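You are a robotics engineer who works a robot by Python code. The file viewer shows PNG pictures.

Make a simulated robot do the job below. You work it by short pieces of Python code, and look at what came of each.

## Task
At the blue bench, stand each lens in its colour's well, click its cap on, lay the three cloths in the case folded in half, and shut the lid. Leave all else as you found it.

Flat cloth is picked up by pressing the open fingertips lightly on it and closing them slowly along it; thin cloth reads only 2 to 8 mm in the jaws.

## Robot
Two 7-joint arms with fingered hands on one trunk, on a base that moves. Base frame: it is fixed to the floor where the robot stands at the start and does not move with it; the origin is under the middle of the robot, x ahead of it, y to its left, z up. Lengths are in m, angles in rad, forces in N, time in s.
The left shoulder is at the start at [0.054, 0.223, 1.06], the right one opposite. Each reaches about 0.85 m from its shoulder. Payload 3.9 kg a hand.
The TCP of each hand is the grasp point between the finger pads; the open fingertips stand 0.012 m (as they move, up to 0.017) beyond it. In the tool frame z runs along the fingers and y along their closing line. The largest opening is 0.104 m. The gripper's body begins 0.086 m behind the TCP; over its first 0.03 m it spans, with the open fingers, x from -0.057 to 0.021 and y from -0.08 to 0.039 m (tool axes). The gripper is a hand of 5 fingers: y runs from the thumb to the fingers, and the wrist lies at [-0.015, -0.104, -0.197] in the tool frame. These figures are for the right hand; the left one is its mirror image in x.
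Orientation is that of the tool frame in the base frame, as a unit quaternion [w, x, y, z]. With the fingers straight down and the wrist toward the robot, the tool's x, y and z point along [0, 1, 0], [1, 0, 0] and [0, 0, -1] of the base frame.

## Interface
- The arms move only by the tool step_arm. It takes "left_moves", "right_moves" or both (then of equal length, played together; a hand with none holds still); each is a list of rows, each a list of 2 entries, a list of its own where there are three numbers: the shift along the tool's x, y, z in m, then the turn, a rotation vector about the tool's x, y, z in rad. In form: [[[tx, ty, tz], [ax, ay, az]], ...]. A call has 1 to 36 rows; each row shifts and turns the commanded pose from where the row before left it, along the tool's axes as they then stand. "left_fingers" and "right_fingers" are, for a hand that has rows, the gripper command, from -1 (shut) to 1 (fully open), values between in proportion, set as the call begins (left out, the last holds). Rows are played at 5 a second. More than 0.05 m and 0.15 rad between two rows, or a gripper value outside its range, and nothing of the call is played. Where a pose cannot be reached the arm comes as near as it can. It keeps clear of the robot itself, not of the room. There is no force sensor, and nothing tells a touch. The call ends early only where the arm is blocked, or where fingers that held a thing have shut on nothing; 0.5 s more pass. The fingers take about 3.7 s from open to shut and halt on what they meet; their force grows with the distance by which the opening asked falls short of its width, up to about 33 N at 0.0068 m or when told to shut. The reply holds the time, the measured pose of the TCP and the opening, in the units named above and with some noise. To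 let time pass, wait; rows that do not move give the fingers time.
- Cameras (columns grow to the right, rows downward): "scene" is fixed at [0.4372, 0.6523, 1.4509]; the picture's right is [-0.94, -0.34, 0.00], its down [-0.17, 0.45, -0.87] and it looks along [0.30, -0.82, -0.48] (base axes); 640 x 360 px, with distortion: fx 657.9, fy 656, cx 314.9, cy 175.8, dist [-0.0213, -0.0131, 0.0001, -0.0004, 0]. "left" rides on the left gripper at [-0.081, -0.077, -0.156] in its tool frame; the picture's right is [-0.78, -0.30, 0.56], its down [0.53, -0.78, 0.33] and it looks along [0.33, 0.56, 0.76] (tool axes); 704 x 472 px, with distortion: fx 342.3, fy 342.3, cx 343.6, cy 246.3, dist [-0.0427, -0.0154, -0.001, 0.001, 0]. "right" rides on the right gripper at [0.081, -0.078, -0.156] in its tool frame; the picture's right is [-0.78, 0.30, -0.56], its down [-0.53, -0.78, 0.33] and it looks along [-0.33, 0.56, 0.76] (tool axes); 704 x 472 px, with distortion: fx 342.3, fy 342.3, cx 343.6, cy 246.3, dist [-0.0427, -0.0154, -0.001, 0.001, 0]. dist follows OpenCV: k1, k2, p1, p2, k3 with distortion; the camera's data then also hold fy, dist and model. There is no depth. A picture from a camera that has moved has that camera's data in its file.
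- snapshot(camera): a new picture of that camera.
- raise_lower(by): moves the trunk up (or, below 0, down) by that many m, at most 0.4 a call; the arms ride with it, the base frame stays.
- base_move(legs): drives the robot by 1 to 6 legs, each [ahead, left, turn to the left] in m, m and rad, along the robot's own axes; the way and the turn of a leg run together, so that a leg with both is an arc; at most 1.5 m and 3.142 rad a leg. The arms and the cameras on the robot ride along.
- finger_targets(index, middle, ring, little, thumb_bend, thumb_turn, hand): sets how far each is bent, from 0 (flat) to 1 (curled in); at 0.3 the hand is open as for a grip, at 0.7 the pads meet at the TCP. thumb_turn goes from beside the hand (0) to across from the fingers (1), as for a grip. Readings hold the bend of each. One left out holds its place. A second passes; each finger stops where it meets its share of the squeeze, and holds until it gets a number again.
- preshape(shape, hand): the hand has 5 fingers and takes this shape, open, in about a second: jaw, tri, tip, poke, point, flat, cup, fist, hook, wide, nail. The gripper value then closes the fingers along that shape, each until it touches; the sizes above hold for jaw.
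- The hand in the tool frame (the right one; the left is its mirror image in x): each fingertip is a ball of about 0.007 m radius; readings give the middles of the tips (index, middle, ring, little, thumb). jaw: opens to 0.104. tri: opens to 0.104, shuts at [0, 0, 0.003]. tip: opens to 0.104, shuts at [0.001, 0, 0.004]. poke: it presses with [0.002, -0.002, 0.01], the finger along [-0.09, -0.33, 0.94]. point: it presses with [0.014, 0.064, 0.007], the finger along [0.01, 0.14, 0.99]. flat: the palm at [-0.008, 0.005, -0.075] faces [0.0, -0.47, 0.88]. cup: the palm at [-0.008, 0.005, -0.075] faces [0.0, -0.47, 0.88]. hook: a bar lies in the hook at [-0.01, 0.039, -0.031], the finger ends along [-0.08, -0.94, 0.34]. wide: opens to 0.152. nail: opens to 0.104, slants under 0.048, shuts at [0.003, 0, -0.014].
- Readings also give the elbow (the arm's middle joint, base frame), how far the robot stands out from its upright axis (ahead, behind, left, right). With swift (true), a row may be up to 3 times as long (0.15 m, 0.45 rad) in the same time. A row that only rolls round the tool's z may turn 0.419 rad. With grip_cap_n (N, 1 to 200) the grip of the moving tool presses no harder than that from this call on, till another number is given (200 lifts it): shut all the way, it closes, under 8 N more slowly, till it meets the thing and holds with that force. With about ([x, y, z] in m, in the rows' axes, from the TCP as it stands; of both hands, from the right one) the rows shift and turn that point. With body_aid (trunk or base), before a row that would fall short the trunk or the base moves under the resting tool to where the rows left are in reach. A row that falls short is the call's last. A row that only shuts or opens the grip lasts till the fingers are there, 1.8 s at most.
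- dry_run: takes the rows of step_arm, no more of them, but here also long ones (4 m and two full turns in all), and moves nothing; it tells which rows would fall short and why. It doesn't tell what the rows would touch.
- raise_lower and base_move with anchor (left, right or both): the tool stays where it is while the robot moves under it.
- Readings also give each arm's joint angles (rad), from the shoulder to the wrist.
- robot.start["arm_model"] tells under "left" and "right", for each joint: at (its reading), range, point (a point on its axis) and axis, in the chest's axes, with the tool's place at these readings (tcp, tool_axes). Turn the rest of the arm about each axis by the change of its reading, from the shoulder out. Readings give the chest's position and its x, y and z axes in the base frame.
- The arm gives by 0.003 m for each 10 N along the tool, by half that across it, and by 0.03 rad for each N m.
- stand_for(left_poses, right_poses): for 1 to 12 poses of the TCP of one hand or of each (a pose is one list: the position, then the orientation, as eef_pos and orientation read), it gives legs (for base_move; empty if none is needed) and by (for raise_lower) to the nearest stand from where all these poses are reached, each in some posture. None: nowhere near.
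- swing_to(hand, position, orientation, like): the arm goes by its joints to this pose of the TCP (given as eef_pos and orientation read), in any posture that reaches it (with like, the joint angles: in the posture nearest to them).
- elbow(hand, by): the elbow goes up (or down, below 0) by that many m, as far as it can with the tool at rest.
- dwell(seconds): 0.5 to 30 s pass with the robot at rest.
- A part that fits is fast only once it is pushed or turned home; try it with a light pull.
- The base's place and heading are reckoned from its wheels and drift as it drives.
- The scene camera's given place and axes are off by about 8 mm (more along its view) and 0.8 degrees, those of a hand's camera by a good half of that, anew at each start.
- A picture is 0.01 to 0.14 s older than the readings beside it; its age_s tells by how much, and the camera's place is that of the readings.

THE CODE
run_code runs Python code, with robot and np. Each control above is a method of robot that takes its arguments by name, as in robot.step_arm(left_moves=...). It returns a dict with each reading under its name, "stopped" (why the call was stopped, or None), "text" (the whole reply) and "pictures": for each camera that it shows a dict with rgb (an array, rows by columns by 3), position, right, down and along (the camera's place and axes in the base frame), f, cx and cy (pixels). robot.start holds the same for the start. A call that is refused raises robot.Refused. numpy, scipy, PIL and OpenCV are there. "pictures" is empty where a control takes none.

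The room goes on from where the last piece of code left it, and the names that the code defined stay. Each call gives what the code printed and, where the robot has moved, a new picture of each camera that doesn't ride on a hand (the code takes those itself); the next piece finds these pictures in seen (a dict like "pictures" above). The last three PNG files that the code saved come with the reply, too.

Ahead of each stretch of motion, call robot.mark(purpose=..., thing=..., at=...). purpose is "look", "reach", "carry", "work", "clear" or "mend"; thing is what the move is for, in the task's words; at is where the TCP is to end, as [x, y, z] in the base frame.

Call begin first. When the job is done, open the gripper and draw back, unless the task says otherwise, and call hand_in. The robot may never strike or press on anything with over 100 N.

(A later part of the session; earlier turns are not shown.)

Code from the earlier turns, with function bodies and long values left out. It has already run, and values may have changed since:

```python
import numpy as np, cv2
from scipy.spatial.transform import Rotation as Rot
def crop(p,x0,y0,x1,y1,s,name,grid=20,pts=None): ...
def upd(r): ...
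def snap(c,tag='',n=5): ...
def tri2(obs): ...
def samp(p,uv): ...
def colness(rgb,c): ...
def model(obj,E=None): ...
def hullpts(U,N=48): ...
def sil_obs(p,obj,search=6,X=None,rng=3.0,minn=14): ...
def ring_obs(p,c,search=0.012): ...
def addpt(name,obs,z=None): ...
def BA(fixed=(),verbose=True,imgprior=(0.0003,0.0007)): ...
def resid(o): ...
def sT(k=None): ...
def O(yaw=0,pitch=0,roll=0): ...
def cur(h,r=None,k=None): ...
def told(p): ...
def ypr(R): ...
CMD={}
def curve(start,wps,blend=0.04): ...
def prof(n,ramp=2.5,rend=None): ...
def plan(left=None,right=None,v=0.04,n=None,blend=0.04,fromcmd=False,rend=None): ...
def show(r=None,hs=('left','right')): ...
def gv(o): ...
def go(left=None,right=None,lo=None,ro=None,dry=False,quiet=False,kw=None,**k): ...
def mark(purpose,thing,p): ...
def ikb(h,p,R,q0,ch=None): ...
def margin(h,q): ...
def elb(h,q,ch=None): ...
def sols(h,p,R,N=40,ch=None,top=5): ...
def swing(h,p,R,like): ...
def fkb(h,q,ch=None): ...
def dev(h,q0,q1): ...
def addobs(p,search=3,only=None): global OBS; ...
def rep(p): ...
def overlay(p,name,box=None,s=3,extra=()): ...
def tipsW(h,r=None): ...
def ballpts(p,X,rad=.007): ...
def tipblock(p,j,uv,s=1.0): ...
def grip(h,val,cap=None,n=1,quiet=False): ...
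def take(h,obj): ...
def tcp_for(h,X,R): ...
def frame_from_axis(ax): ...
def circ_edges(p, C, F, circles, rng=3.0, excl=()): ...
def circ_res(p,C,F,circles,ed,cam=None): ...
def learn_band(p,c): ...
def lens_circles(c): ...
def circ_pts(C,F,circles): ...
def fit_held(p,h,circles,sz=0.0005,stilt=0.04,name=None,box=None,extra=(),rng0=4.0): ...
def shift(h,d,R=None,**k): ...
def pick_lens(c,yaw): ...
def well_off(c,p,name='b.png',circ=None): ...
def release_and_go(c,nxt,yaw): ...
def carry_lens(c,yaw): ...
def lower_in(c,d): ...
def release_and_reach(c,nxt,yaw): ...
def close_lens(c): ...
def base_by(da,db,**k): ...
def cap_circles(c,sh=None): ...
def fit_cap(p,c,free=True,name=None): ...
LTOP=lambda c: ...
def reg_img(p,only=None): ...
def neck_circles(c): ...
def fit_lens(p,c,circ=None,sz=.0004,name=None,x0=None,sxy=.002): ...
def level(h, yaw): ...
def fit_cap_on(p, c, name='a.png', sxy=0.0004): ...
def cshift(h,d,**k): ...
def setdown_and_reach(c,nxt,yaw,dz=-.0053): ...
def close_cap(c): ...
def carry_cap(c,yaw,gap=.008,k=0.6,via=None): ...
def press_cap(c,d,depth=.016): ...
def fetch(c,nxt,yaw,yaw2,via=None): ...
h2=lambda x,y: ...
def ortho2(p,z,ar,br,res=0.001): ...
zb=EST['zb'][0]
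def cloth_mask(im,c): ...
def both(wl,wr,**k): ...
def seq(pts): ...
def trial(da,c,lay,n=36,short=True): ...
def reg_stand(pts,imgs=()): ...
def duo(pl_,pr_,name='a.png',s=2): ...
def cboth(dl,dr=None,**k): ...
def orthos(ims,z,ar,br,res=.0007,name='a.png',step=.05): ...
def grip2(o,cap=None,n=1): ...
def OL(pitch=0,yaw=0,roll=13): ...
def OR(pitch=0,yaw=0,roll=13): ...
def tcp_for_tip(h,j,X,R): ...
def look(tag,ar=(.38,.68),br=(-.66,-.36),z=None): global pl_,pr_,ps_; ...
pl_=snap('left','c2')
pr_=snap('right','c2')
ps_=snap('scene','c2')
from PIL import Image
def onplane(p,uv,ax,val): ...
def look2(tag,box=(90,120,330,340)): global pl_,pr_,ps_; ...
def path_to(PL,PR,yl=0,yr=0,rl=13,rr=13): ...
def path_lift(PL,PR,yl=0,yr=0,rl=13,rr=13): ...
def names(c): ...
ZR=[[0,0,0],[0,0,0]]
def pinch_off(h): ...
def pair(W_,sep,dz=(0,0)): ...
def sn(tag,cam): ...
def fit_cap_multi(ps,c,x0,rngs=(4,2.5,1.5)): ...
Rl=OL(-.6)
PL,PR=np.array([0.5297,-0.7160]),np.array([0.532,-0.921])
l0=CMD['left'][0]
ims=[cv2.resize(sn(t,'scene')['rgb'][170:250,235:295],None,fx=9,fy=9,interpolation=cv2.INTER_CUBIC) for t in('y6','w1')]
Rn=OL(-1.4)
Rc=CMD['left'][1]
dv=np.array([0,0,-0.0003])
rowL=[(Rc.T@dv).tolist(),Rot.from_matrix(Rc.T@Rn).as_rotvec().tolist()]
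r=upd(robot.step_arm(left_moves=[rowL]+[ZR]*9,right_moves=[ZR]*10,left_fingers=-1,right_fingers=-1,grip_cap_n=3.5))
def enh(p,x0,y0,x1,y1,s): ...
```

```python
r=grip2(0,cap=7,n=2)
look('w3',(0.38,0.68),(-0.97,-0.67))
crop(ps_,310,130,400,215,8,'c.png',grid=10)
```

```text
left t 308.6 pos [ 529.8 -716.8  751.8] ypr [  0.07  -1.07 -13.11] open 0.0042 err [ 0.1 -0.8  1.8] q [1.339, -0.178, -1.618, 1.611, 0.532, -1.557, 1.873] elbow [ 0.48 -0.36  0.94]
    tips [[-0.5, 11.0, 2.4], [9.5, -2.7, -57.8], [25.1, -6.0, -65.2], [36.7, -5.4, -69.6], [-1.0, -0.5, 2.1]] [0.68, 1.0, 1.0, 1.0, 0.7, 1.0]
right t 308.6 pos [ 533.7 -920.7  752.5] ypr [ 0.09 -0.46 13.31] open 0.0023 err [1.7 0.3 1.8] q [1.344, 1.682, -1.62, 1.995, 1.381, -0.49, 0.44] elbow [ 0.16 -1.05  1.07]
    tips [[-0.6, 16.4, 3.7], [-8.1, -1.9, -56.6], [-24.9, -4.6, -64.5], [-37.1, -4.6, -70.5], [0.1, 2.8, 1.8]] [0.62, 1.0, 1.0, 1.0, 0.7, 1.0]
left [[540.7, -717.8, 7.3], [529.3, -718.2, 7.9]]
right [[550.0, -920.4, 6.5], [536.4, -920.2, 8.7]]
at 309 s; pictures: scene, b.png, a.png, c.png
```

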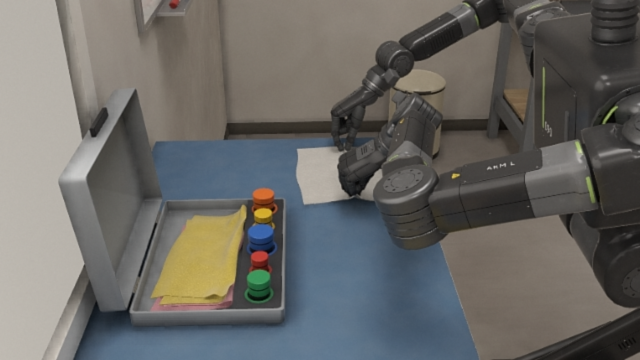

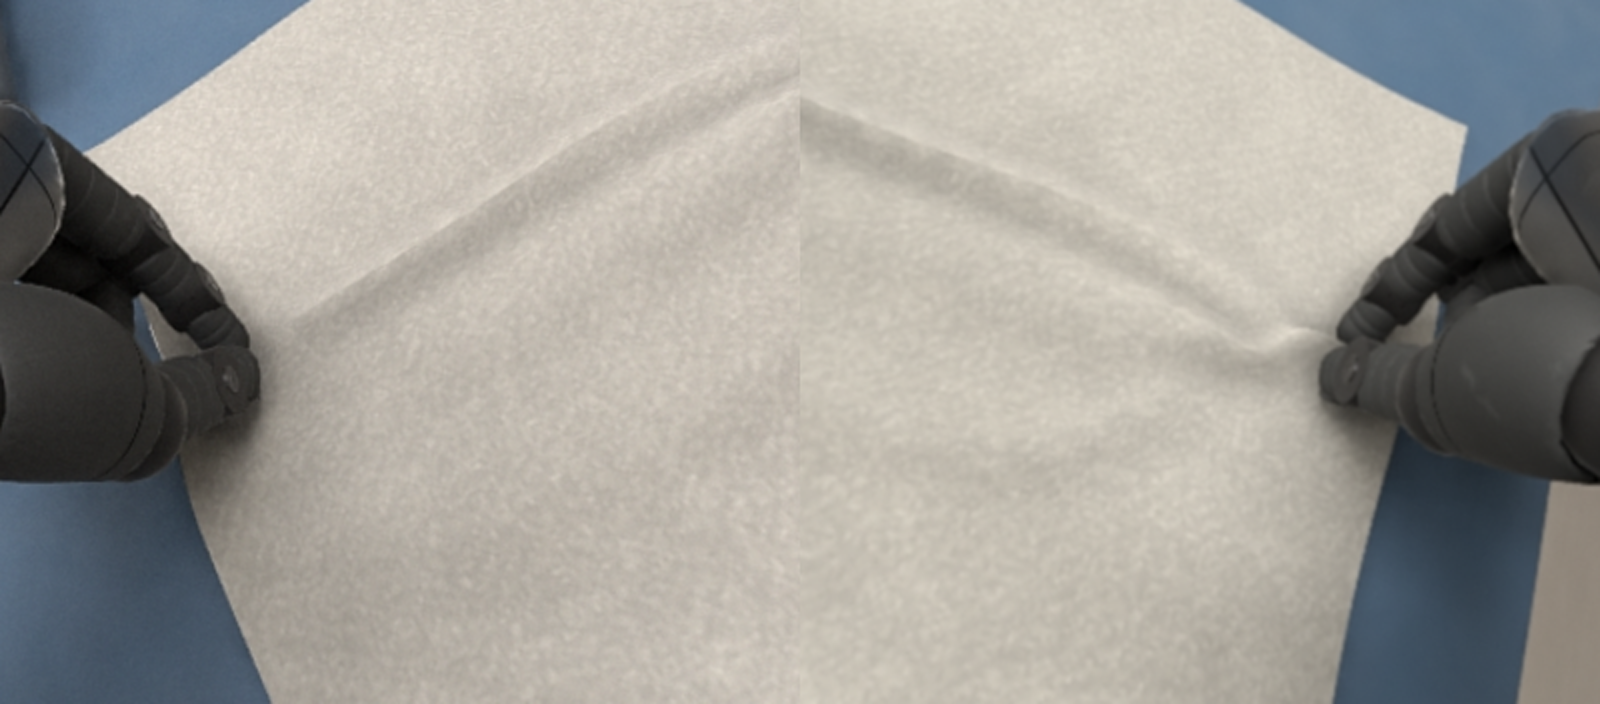

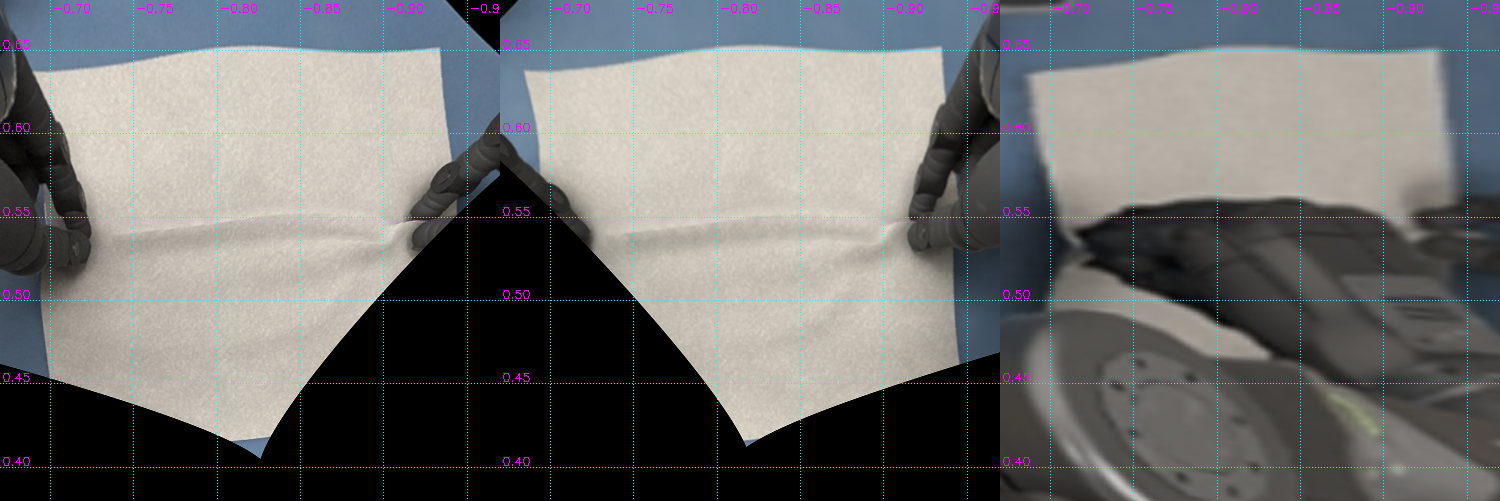

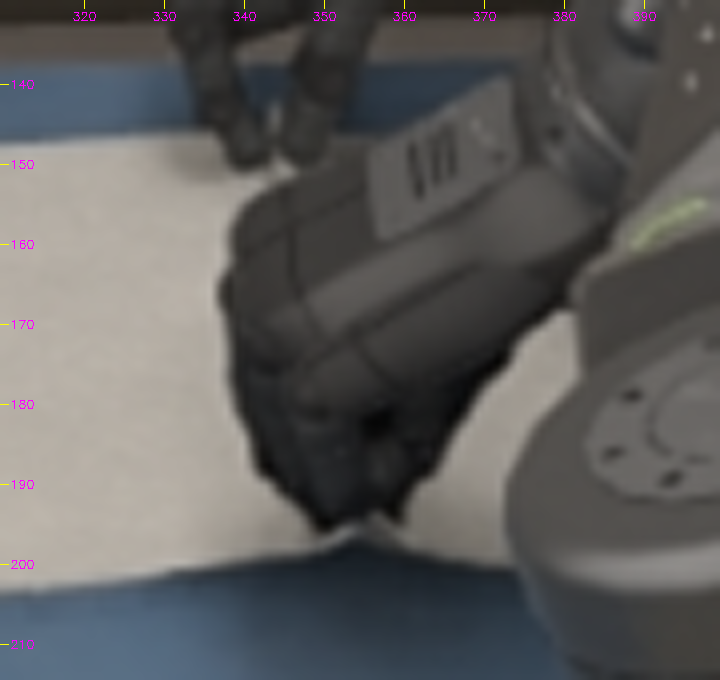

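```python
r=grip2(0,cap=11,n=1)
if not r['stopped']:
    mark('carry','white cloth',CMD['right'][0]+np.array([0,0,0.03]))
    r=cboth([0.002,0,0.03],[-0.003,0,0.03],v=0.008)
look('w4',(0.38,0.68),(-0.97,-0.67))
```

```text
left t 309.1 pos [ 529.8 -716.9  751.7] ypr [  0.07  -1.07 -13.11] open 0.0042 err [ 0.1 -0.9  1.7] q [1.339, -0.178, -1.618, 1.611, 0.532, -1.557, 1.873] elbow [ 0.48 -0.36  0.94]
    tips [[-2.5, 10.0, 2.8], [8.4, -1.6, -59.9], [25.2, -4.1, -64.9], [37.0, -4.7, -70.6], [-0.5, 0.1, 1.0]] [0.69, 1.0, 1.0, 1.0, 0.7, 1.0]
right t 309.1 pos [ 533.5 -921.1  752.4] ypr [ 0.08 -0.4  13.22] open 0.0027 err [ 1.5 -0.1  1.7] q [1.344, 1.682, -1.62, 1.995, 1.379, -0.492, 0.44] elbow [ 0.16 -1.05  1.07]
    tips [[0.1, 17.8, 3.4], [-8.0, -2.4, -57.1], [-24.9, -4.6, -64.5], [-37.1, -4.6, -70.5], [0.5, 2.9, 1.7]] [0.62, 1.0, 1.0, 1.0, 0.7, 1.0]
left t 310.6 pos [ 531.8 -716.9  778.9] ypr [  0.07  -1.07 -13.11] open 0.0 err [ 0.1 -0.9 -1.1] q [1.372, -0.18, -1.564, 1.635, 0.567, -1.602, 1.848] elbow [ 0.48 -0.36  0.95]
    tips [[-2.2, 4.4, 4.2], [9.0, -4.2, -47.1], [24.6, -6.6, -55.1], [36.6, -7.9, -62.0], [-0.5, -6.1, 4.3]] [0.67, 0.93, 0.95, 0.96, 0.7, 1.0]
right t 310.6 pos [ 529.7 -921.2  777.8] ypr [ 0.1  -0.56 13.25] open 0.0027 err [ 0.7 -0.2 -2.9] q [1.367, 1.723, -1.564, 2.032, 1.435, -0.567, 0.412] elbow [ 0.15 -1.05  1.07]
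    tips [[-0.3, 16.7, 3.9], [-8.0, -2.4, -57.1], [-24.9, -4.6, -64.5], [-37.1, -4.6, -70.5], [0.5, 2.9, 1.7]] [0.62, 1.0, 1.0, 1.0, 0.7, 1.0]
STOPPED stopped in row 5 (left hand): the held thing left the tool; the commanded pose is now the measured one
left [[536.1, -720.0, 33.1], [525.6, -718.4, 32.9]]
right [[546.4, -920.6, 31.7], [532.6, -920.3, 34.1]]
at 311 s; pictures: scene, b.png, a.png
```

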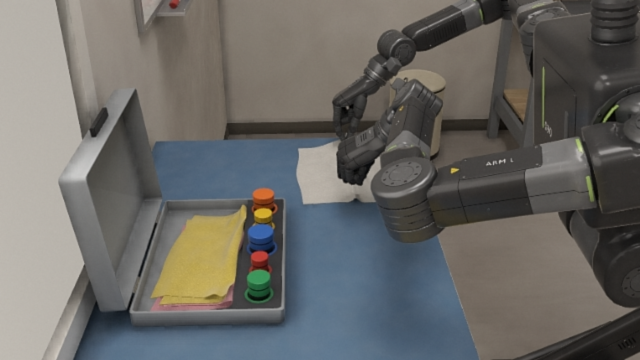

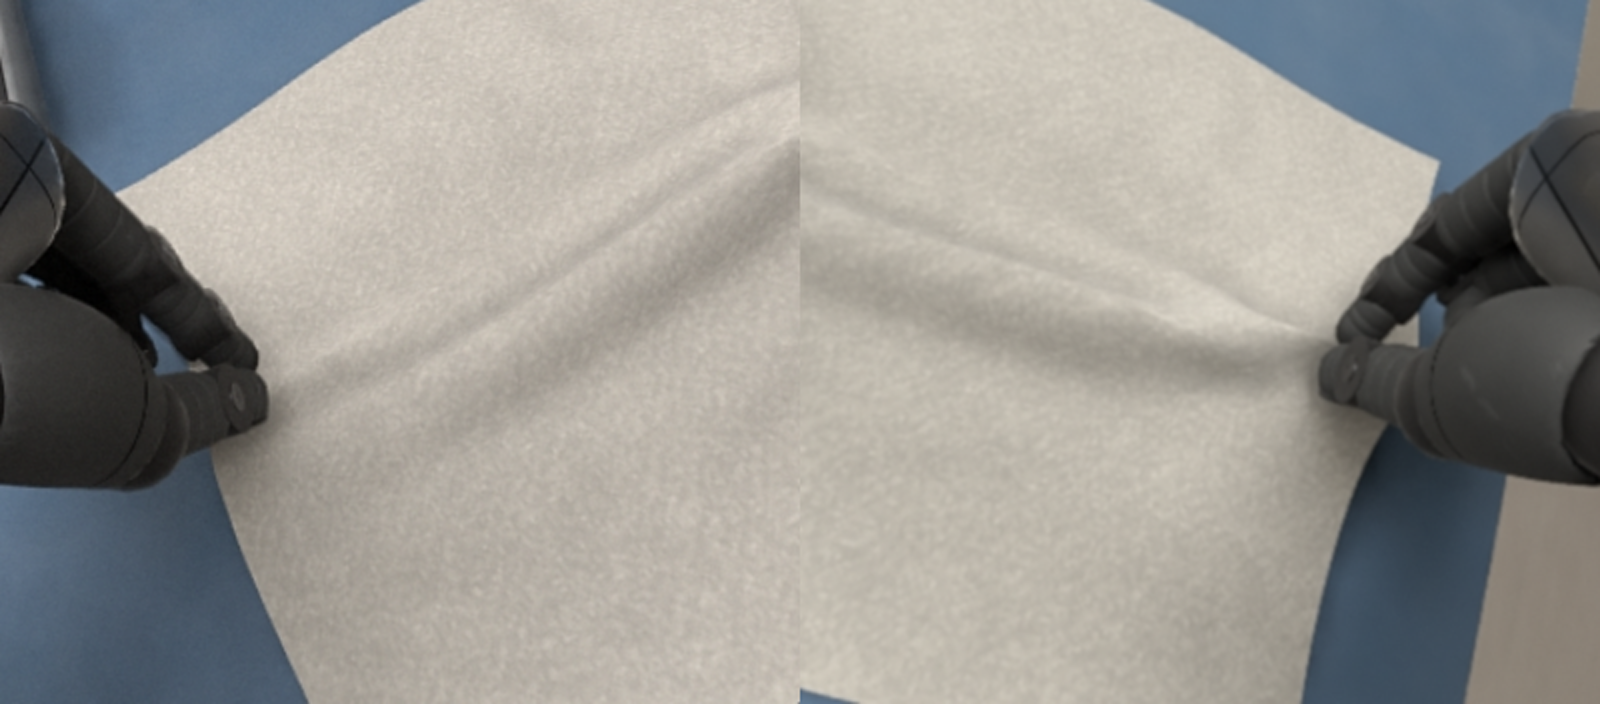

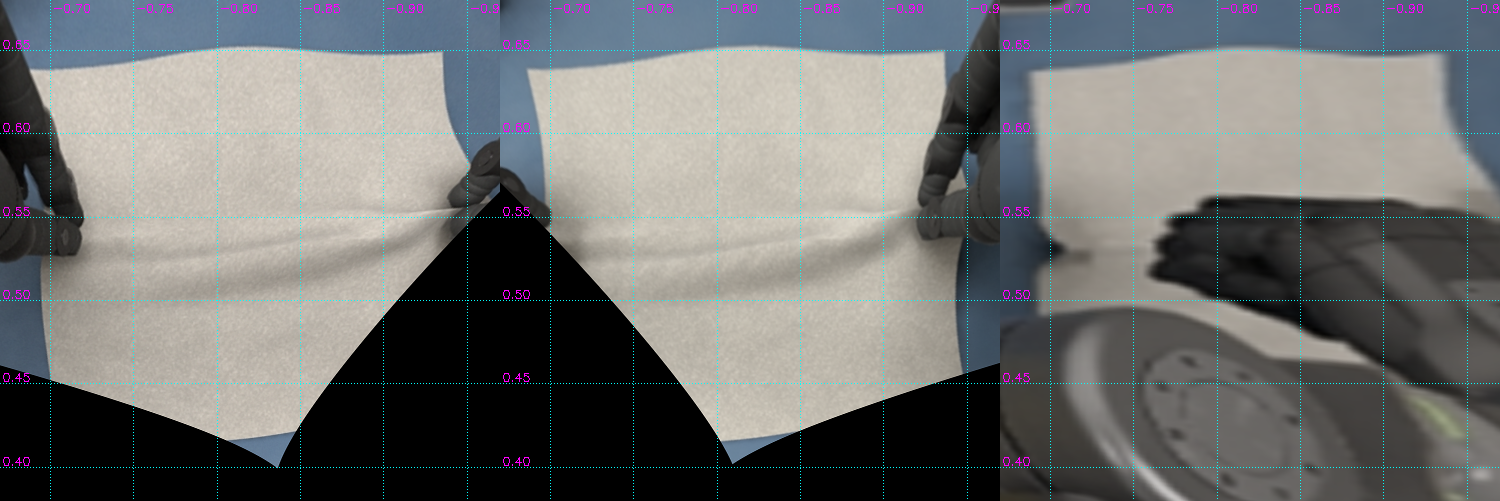

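```python
for h in('left','right'):CMD[h]=cur(h)
mark('mend','white cloth',(0.527,-0.714,0.751))
r=go(left=[((0.528,-0.7145,0.772),OL(-.9)),((0.527,-0.714,zb+0.0086),OL(-.9))],n=8,lo=0.05,fromcmd=True,blend=.003)
look('w5',(0.38,0.68),(-0.97,-0.67))
crop(ps_,310,130,400,215,8,'c.png',grid=10)
```

```text
left t 313.1 pos [ 527.1 -714.5  752.7] ypr [  0.08  -1.01 -13.2 ] open 0.0502 err [ 0.1 -0.5  2. ] q [1.325, -0.171, -1.609, 1.63, 0.515, -1.573, 1.868] elbow [ 0.48 -0.35  0.94]
    tips [[0.2, 32.1, 4.4], [9.0, -4.2, -47.1], [25.3, -6.5, -56.3], [36.9, -8.3, -62.0], [0.2, -32.1, 2.8]] [0.51, 0.93, 0.95, 0.96, 0.51, 1.0]
left [[559.1, -715.3, 5.7], [495.0, -715.0, 8.4]]
right [[546.5, -920.6, 31.8], [532.7, -920.4, 34.2]]
at 313 s; pictures: scene, b.png, a.png, c.png
```

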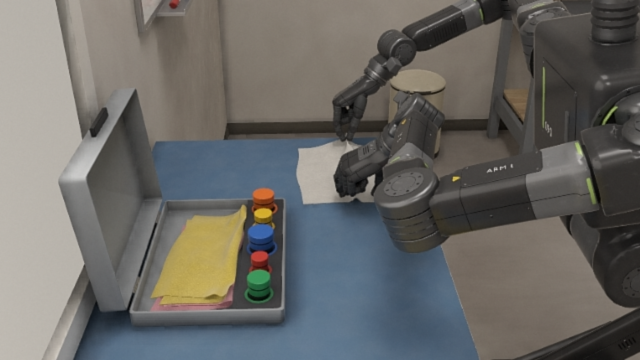

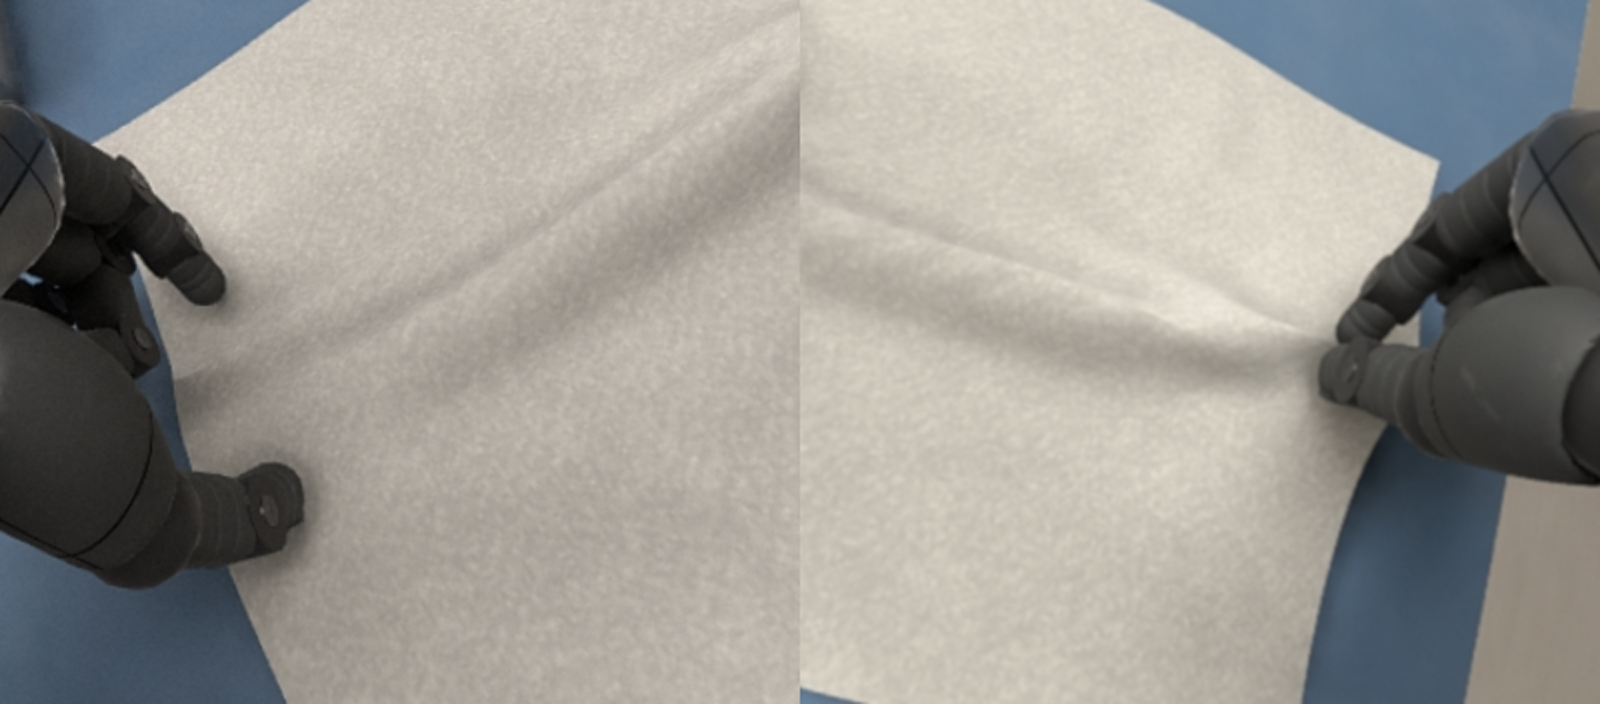

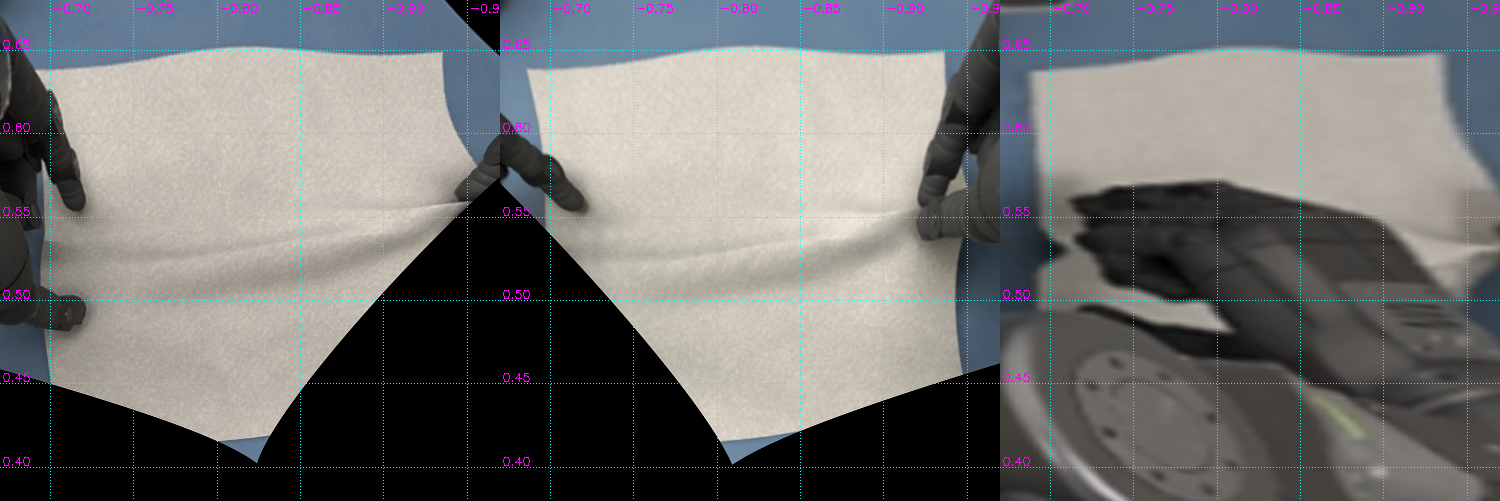

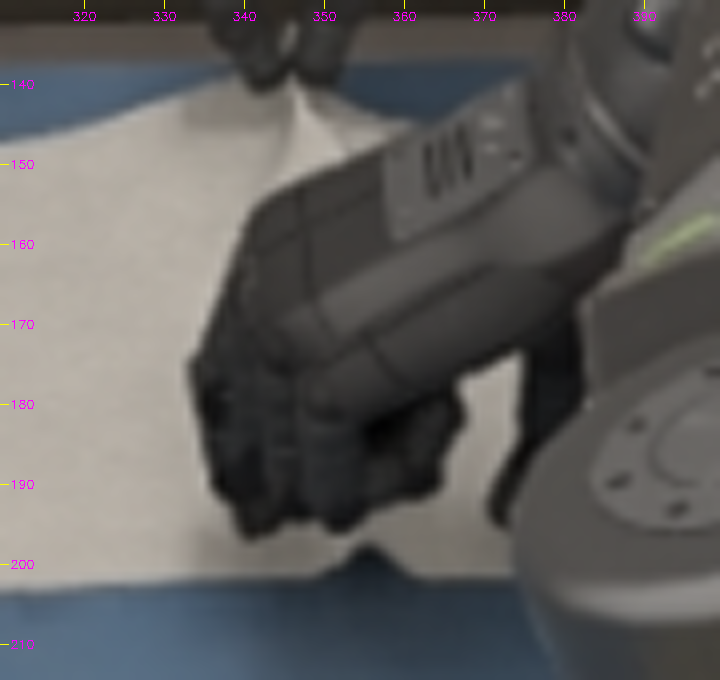

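```python
Rn=OL(-.4);Rc=CMD['left'][1]
rowL=[[0,0,0],Rot.from_matrix(Rc.T@Rn).as_rotvec().tolist()]
r=upd(robot.step_arm(left_moves=[rowL]+[ZR]*11,left_fingers=-1,grip_cap_n=3))
CMD['left']=(CMD['left'][0],Rn);show(r)
look('w6',(0.38,0.68),(-0.97,-0.67))
crop(ps_,310,130,400,215,8,'c.png',grid=10)
```

```text
left t 315.9 pos [ 525.5 -714.3  751.9] ypr [ -0.12  -0.57 -13.19] open 0.016 err [-1.5 -0.3  1.2] q [1.323, -0.171, -1.614, 1.635, 0.506, -1.574, 1.871] elbow [ 0.48 -0.35  0.94]
    tips [[-1.6, 3.7, 2.2], [10.1, -4.4, -53.0], [25.0, -6.2, -61.2], [36.5, -7.4, -66.1], [0.6, -23.1, 3.1]] [0.71, 0.97, 0.99, 0.99, 0.58, 1.0]
right t 315.9 pos [ 529.5 -921.3  778. ] ypr [ 0.1  -0.56 13.25] open 0.0027 err [-0.3 -0.1  0.2] q [1.367, 1.721, -1.564, 2.03, 1.436, -0.567, 0.41] elbow [ 0.15 -1.05  1.07]
    tips [[-0.3, 16.7, 3.9], [-8.0, -2.4, -57.1], [-24.9, -4.6, -64.5], [-37.1, -4.6, -70.5], [0.5, 2.9, 1.7]] [0.62, 1.0, 1.0, 1.0, 0.7, 1.0]
left [[529.2, -716.4, 8.0], [502.3, -714.4, 6.9]]
right [[546.1, -920.7, 31.9], [532.3, -920.4, 34.3]]
at 316 s; pictures: scene, b.png, a.png, c.png
```

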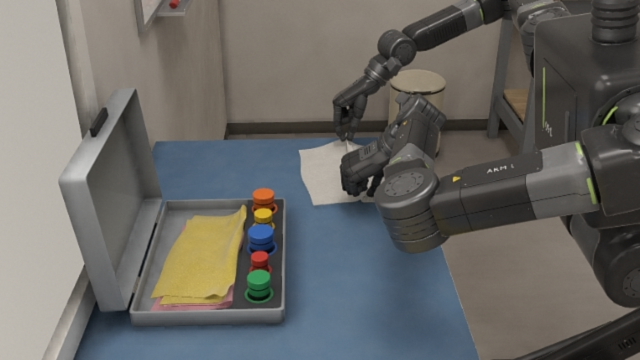

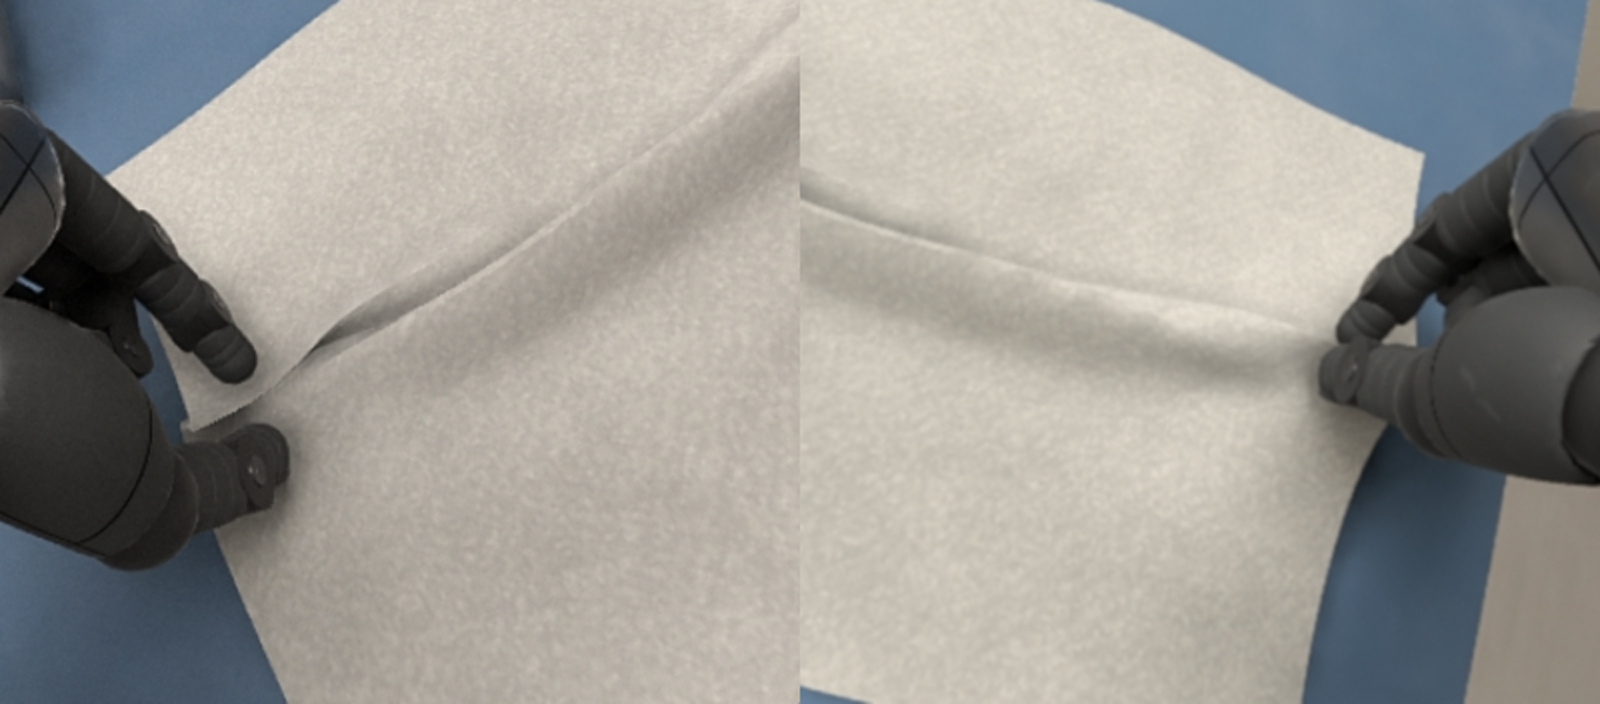

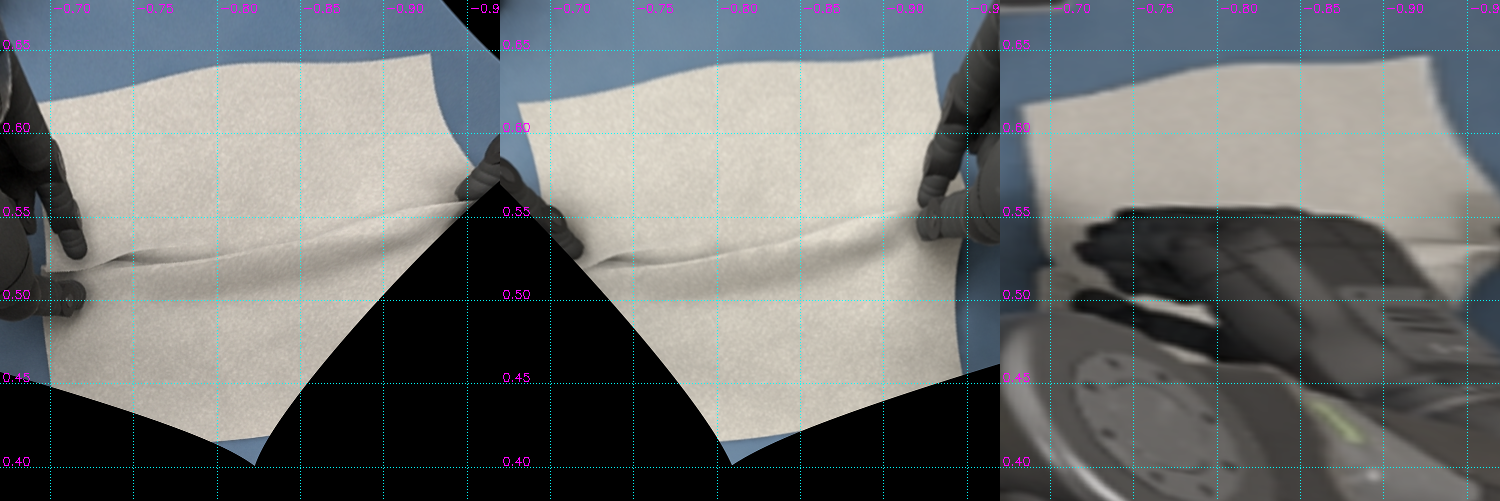

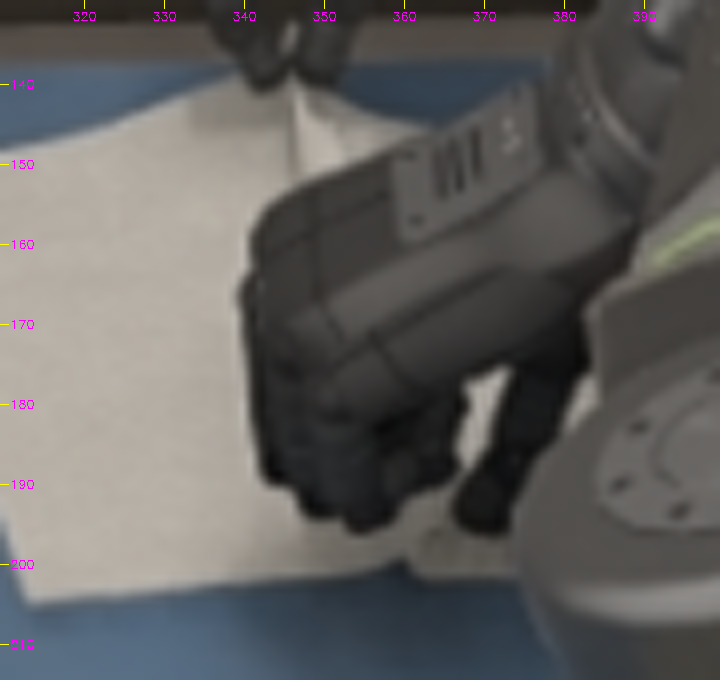

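```python
r=upd(robot.step_arm(left_moves=[ZR]*3,left_fingers=-1,grip_cap_n=7));show(r)
look('w7',(0.38,0.68),(-0.97,-0.67))
crop(ps_,310,130,400,215,8,'c.png',grid=10)
```

```text
left t 317.0 pos [ 526.8 -714.2  751.4] ypr [ -0.02  -0.49 -13.14] open 0.0049 err [-0.2 -0.2  0.7] q [1.323, -0.171, -1.614, 1.634, 0.504, -1.574, 1.871] elbow [ 0.48 -0.35  0.94]
    tips [[-3.2, -3.3, 2.1], [8.5, -1.5, -59.3], [24.4, -3.3, -64.7], [37.0, -4.5, -69.5], [-1.3, -13.7, 2.5]] [0.72, 1.0, 1.0, 1.0, 0.63, 1.0]
right t 317.0 pos [ 529.9 -921.4  777.8] ypr [ 0.1  -0.56 13.25] open 0.0027 err [ 0.2 -0.2  0. ] q [1.367, 1.721, -1.564, 2.03, 1.436, -0.567, 0.41] elbow [ 0.15 -1.05  1.07]
    tips [[-0.3, 16.7, 3.9], [-8.0, -2.4, -57.1], [-24.9, -4.6, -64.5], [-37.1, -4.6, -70.5], [0.5, 2.9, 1.7]] [0.62, 1.0, 1.0, 1.0, 0.7, 1.0]
left [[523.5, -717.8, 8.0], [513.1, -716.0, 7.3]]
right [[546.5, -920.7, 31.7], [532.7, -920.5, 34.1]]
at 317 s; pictures: scene, b.png, a.png, c.png
```

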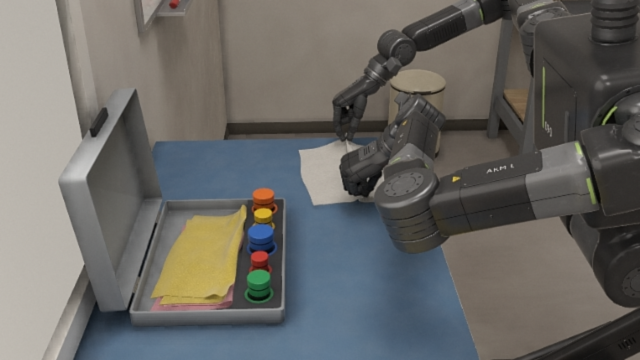

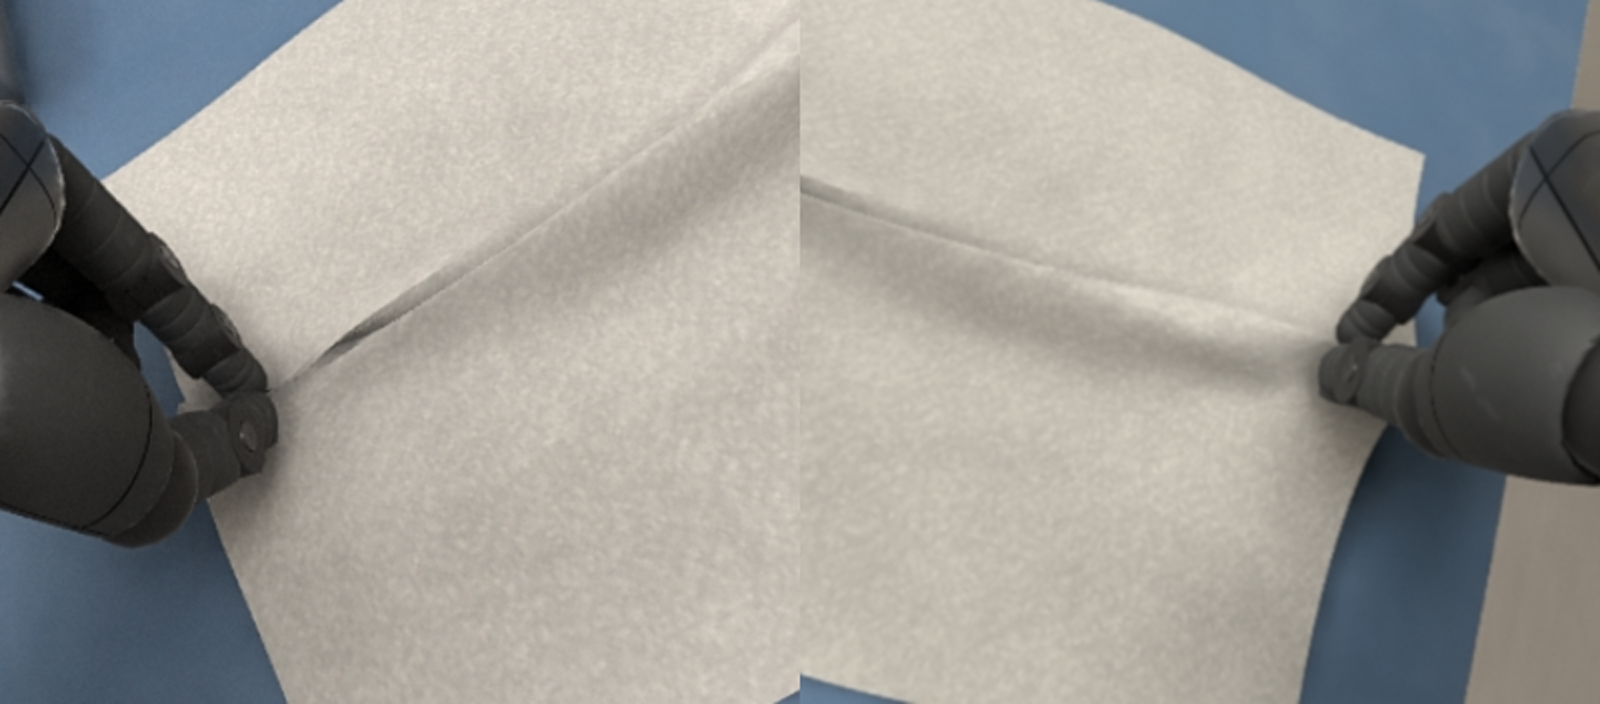

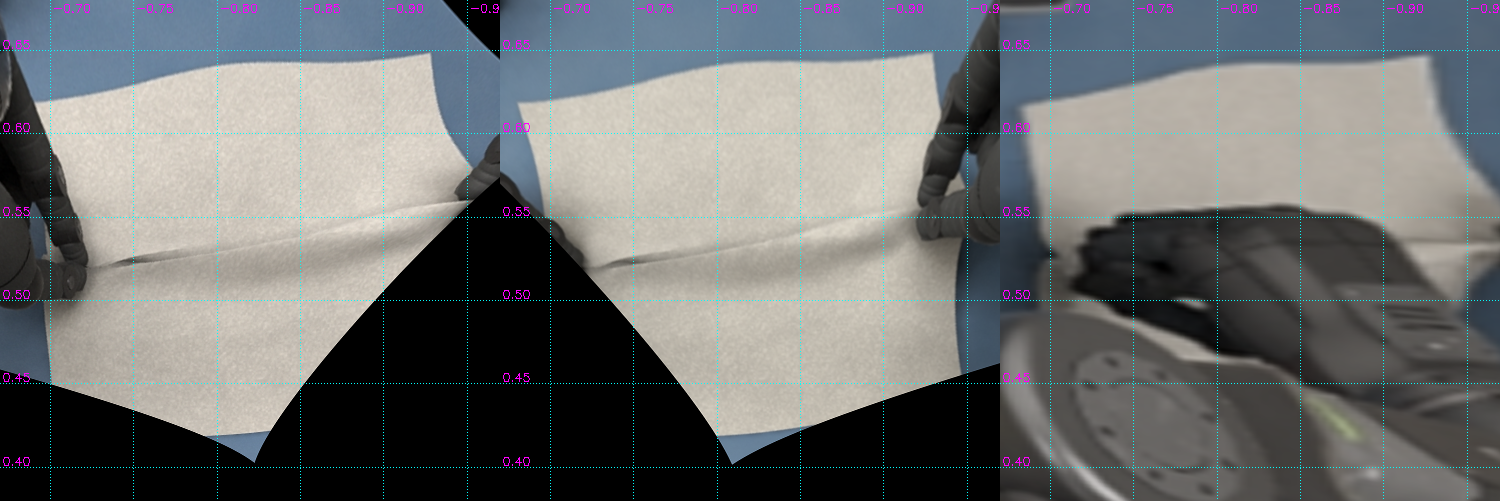

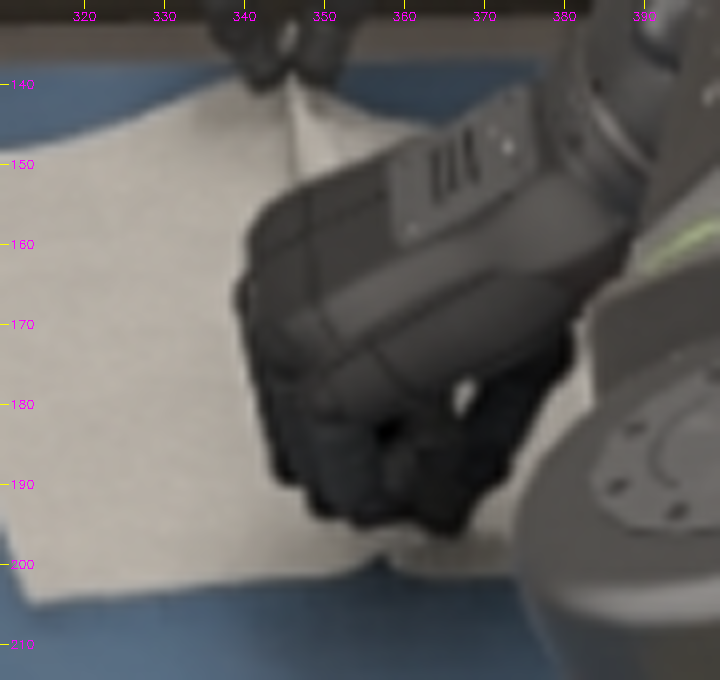

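```python
r=go(left=[(CMD['left'][0]+[0.005,0,0.027],CMD['left'][1])],v=0.007,fromcmd=True,kw=dict(grip_cap_n=9))
look('w8',(0.38,0.68),(-0.97,-0.67))
crop(ps_,310,130,400,215,8,'c.png',grid=10)
```

```text
left t 318.8 pos [ 531.7 -714.4  777.2] ypr [ -0.01  -0.39 -13.07] open 0.0 err [-0.3 -0.4 -0.5] q [1.368, -0.173, -1.573, 1.649, 0.552, -1.604, 1.854] elbow [ 0.48 -0.35  0.95]
    tips [[-2.0, 3.4, 4.4], [9.7, -2.5, -48.5], [25.1, -7.9, -56.2], [37.2, -8.1, -61.3], [0.2, -6.7, 3.4]] [0.69, 0.94, 0.95, 0.97, 0.7, 1.0]
STOPPED stopped in row 6 (left hand): the held thing left the tool; the commanded pose is now the measured one
left [[535.1, -717.3, 31.3], [525.0, -715.0, 31.8]]
right [[546.7, -920.7, 31.6], [533.0, -920.5, 34.0]]
at 319 s; pictures: scene, b.png, a.png, c.png
```

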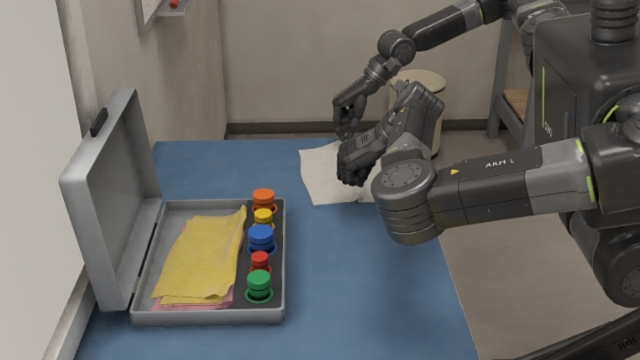

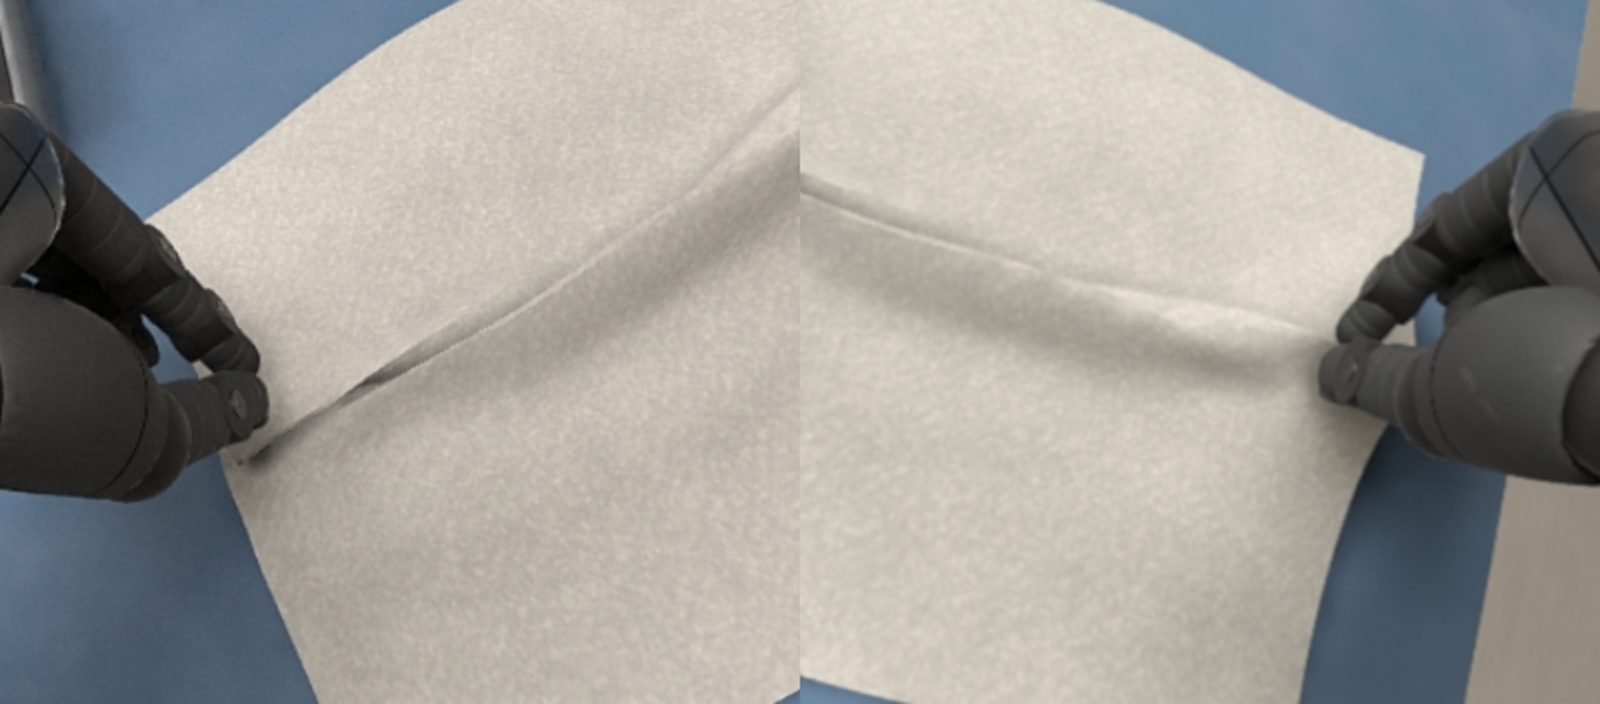

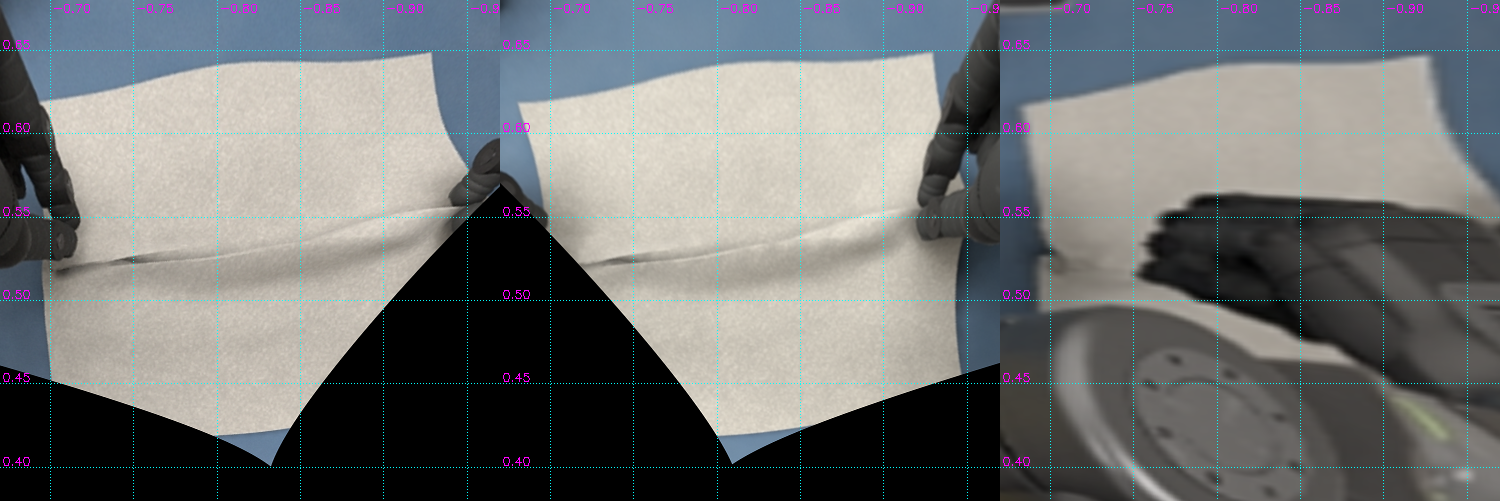

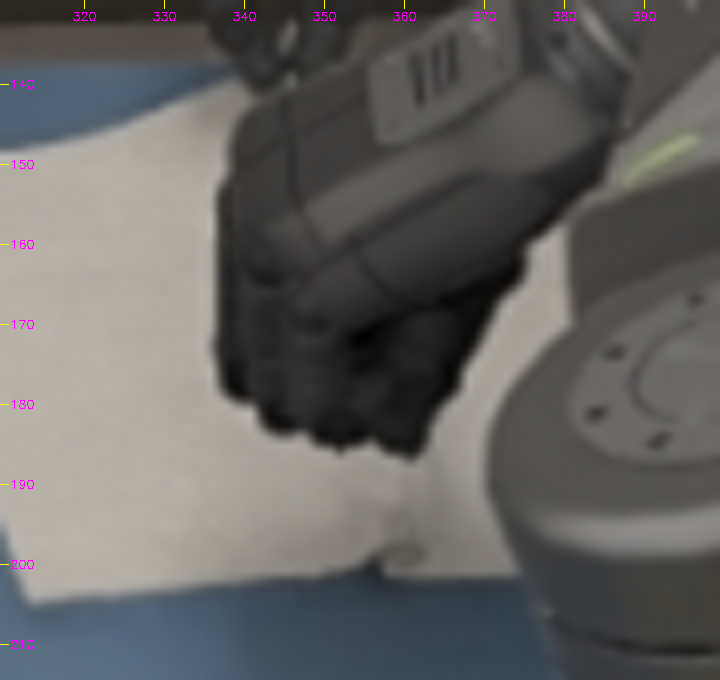

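```python
CMD['left']=cur('left')
mark('mend','white cloth',(0.526,-0.714,0.751))
r=go(left=[((0.527,-0.7145,0.768),OL(-.7)),((0.526,-0.714,zb+0.0088),OL(-.7))],n=6,lo=0.027,fromcmd=True,blend=.003)
print(np.round((tipsW('left')[[0,4]]-[0,0,zb])*1000,1).tolist())
if not r['stopped']:
    r=upd(robot.step_arm(left_moves=[ZR]*2,left_fingers=gv(0.047)));show(r,['left'])
look('w9',(0.38,0.68),(-0.97,-0.67))
crop(ps_,310,130,400,215,8,'c.png',grid=10)
```

```text
left t 320.6 pos [ 525.7 -714.   752.6] ypr [ -0.    -0.9  -13.13] open 0.0258 err [-0.3  0.   1.7] q [1.323, -0.171, -1.609, 1.635, 0.511, -1.576, 1.869] elbow [ 0.48 -0.35  0.94]
    tips [[0.6, 21.1, 3.7], [9.0, -3.4, -47.3], [24.8, -6.2, -54.6], [37.2, -8.1, -61.3], [0.5, -20.7, 3.1]] [0.59, 0.93, 0.95, 0.96, 0.61, 1.0]
[[546.8, -714.3, 6.4], [505.0, -714.2, 7.7]]
left t 321.9 pos [ 526.4 -713.7  751.8] ypr [ -0.    -0.9  -13.13] open 0.038 err [0.4 0.3 0.9] q [1.323, -0.169, -1.609, 1.635, 0.511, -1.576, 1.868] elbow [ 0.48 -0.35  0.93]
    tips [[-0.7, 22.2, 2.8], [8.8, -3.9, -50.0], [25.3, -7.1, -58.4], [35.9, -8.3, -64.1], [-0.9, -23.1, 1.5]] [0.59, 0.95, 0.97, 0.98, 0.57, 1.0]
left [[548.5, -715.0, 6.8], [503.2, -714.9, 8.8]]
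right [[546.7, -920.6, 31.6], [532.9, -920.3, 34.0]]
at 322 s; pictures: scene, b.png, a.png, c.png
```

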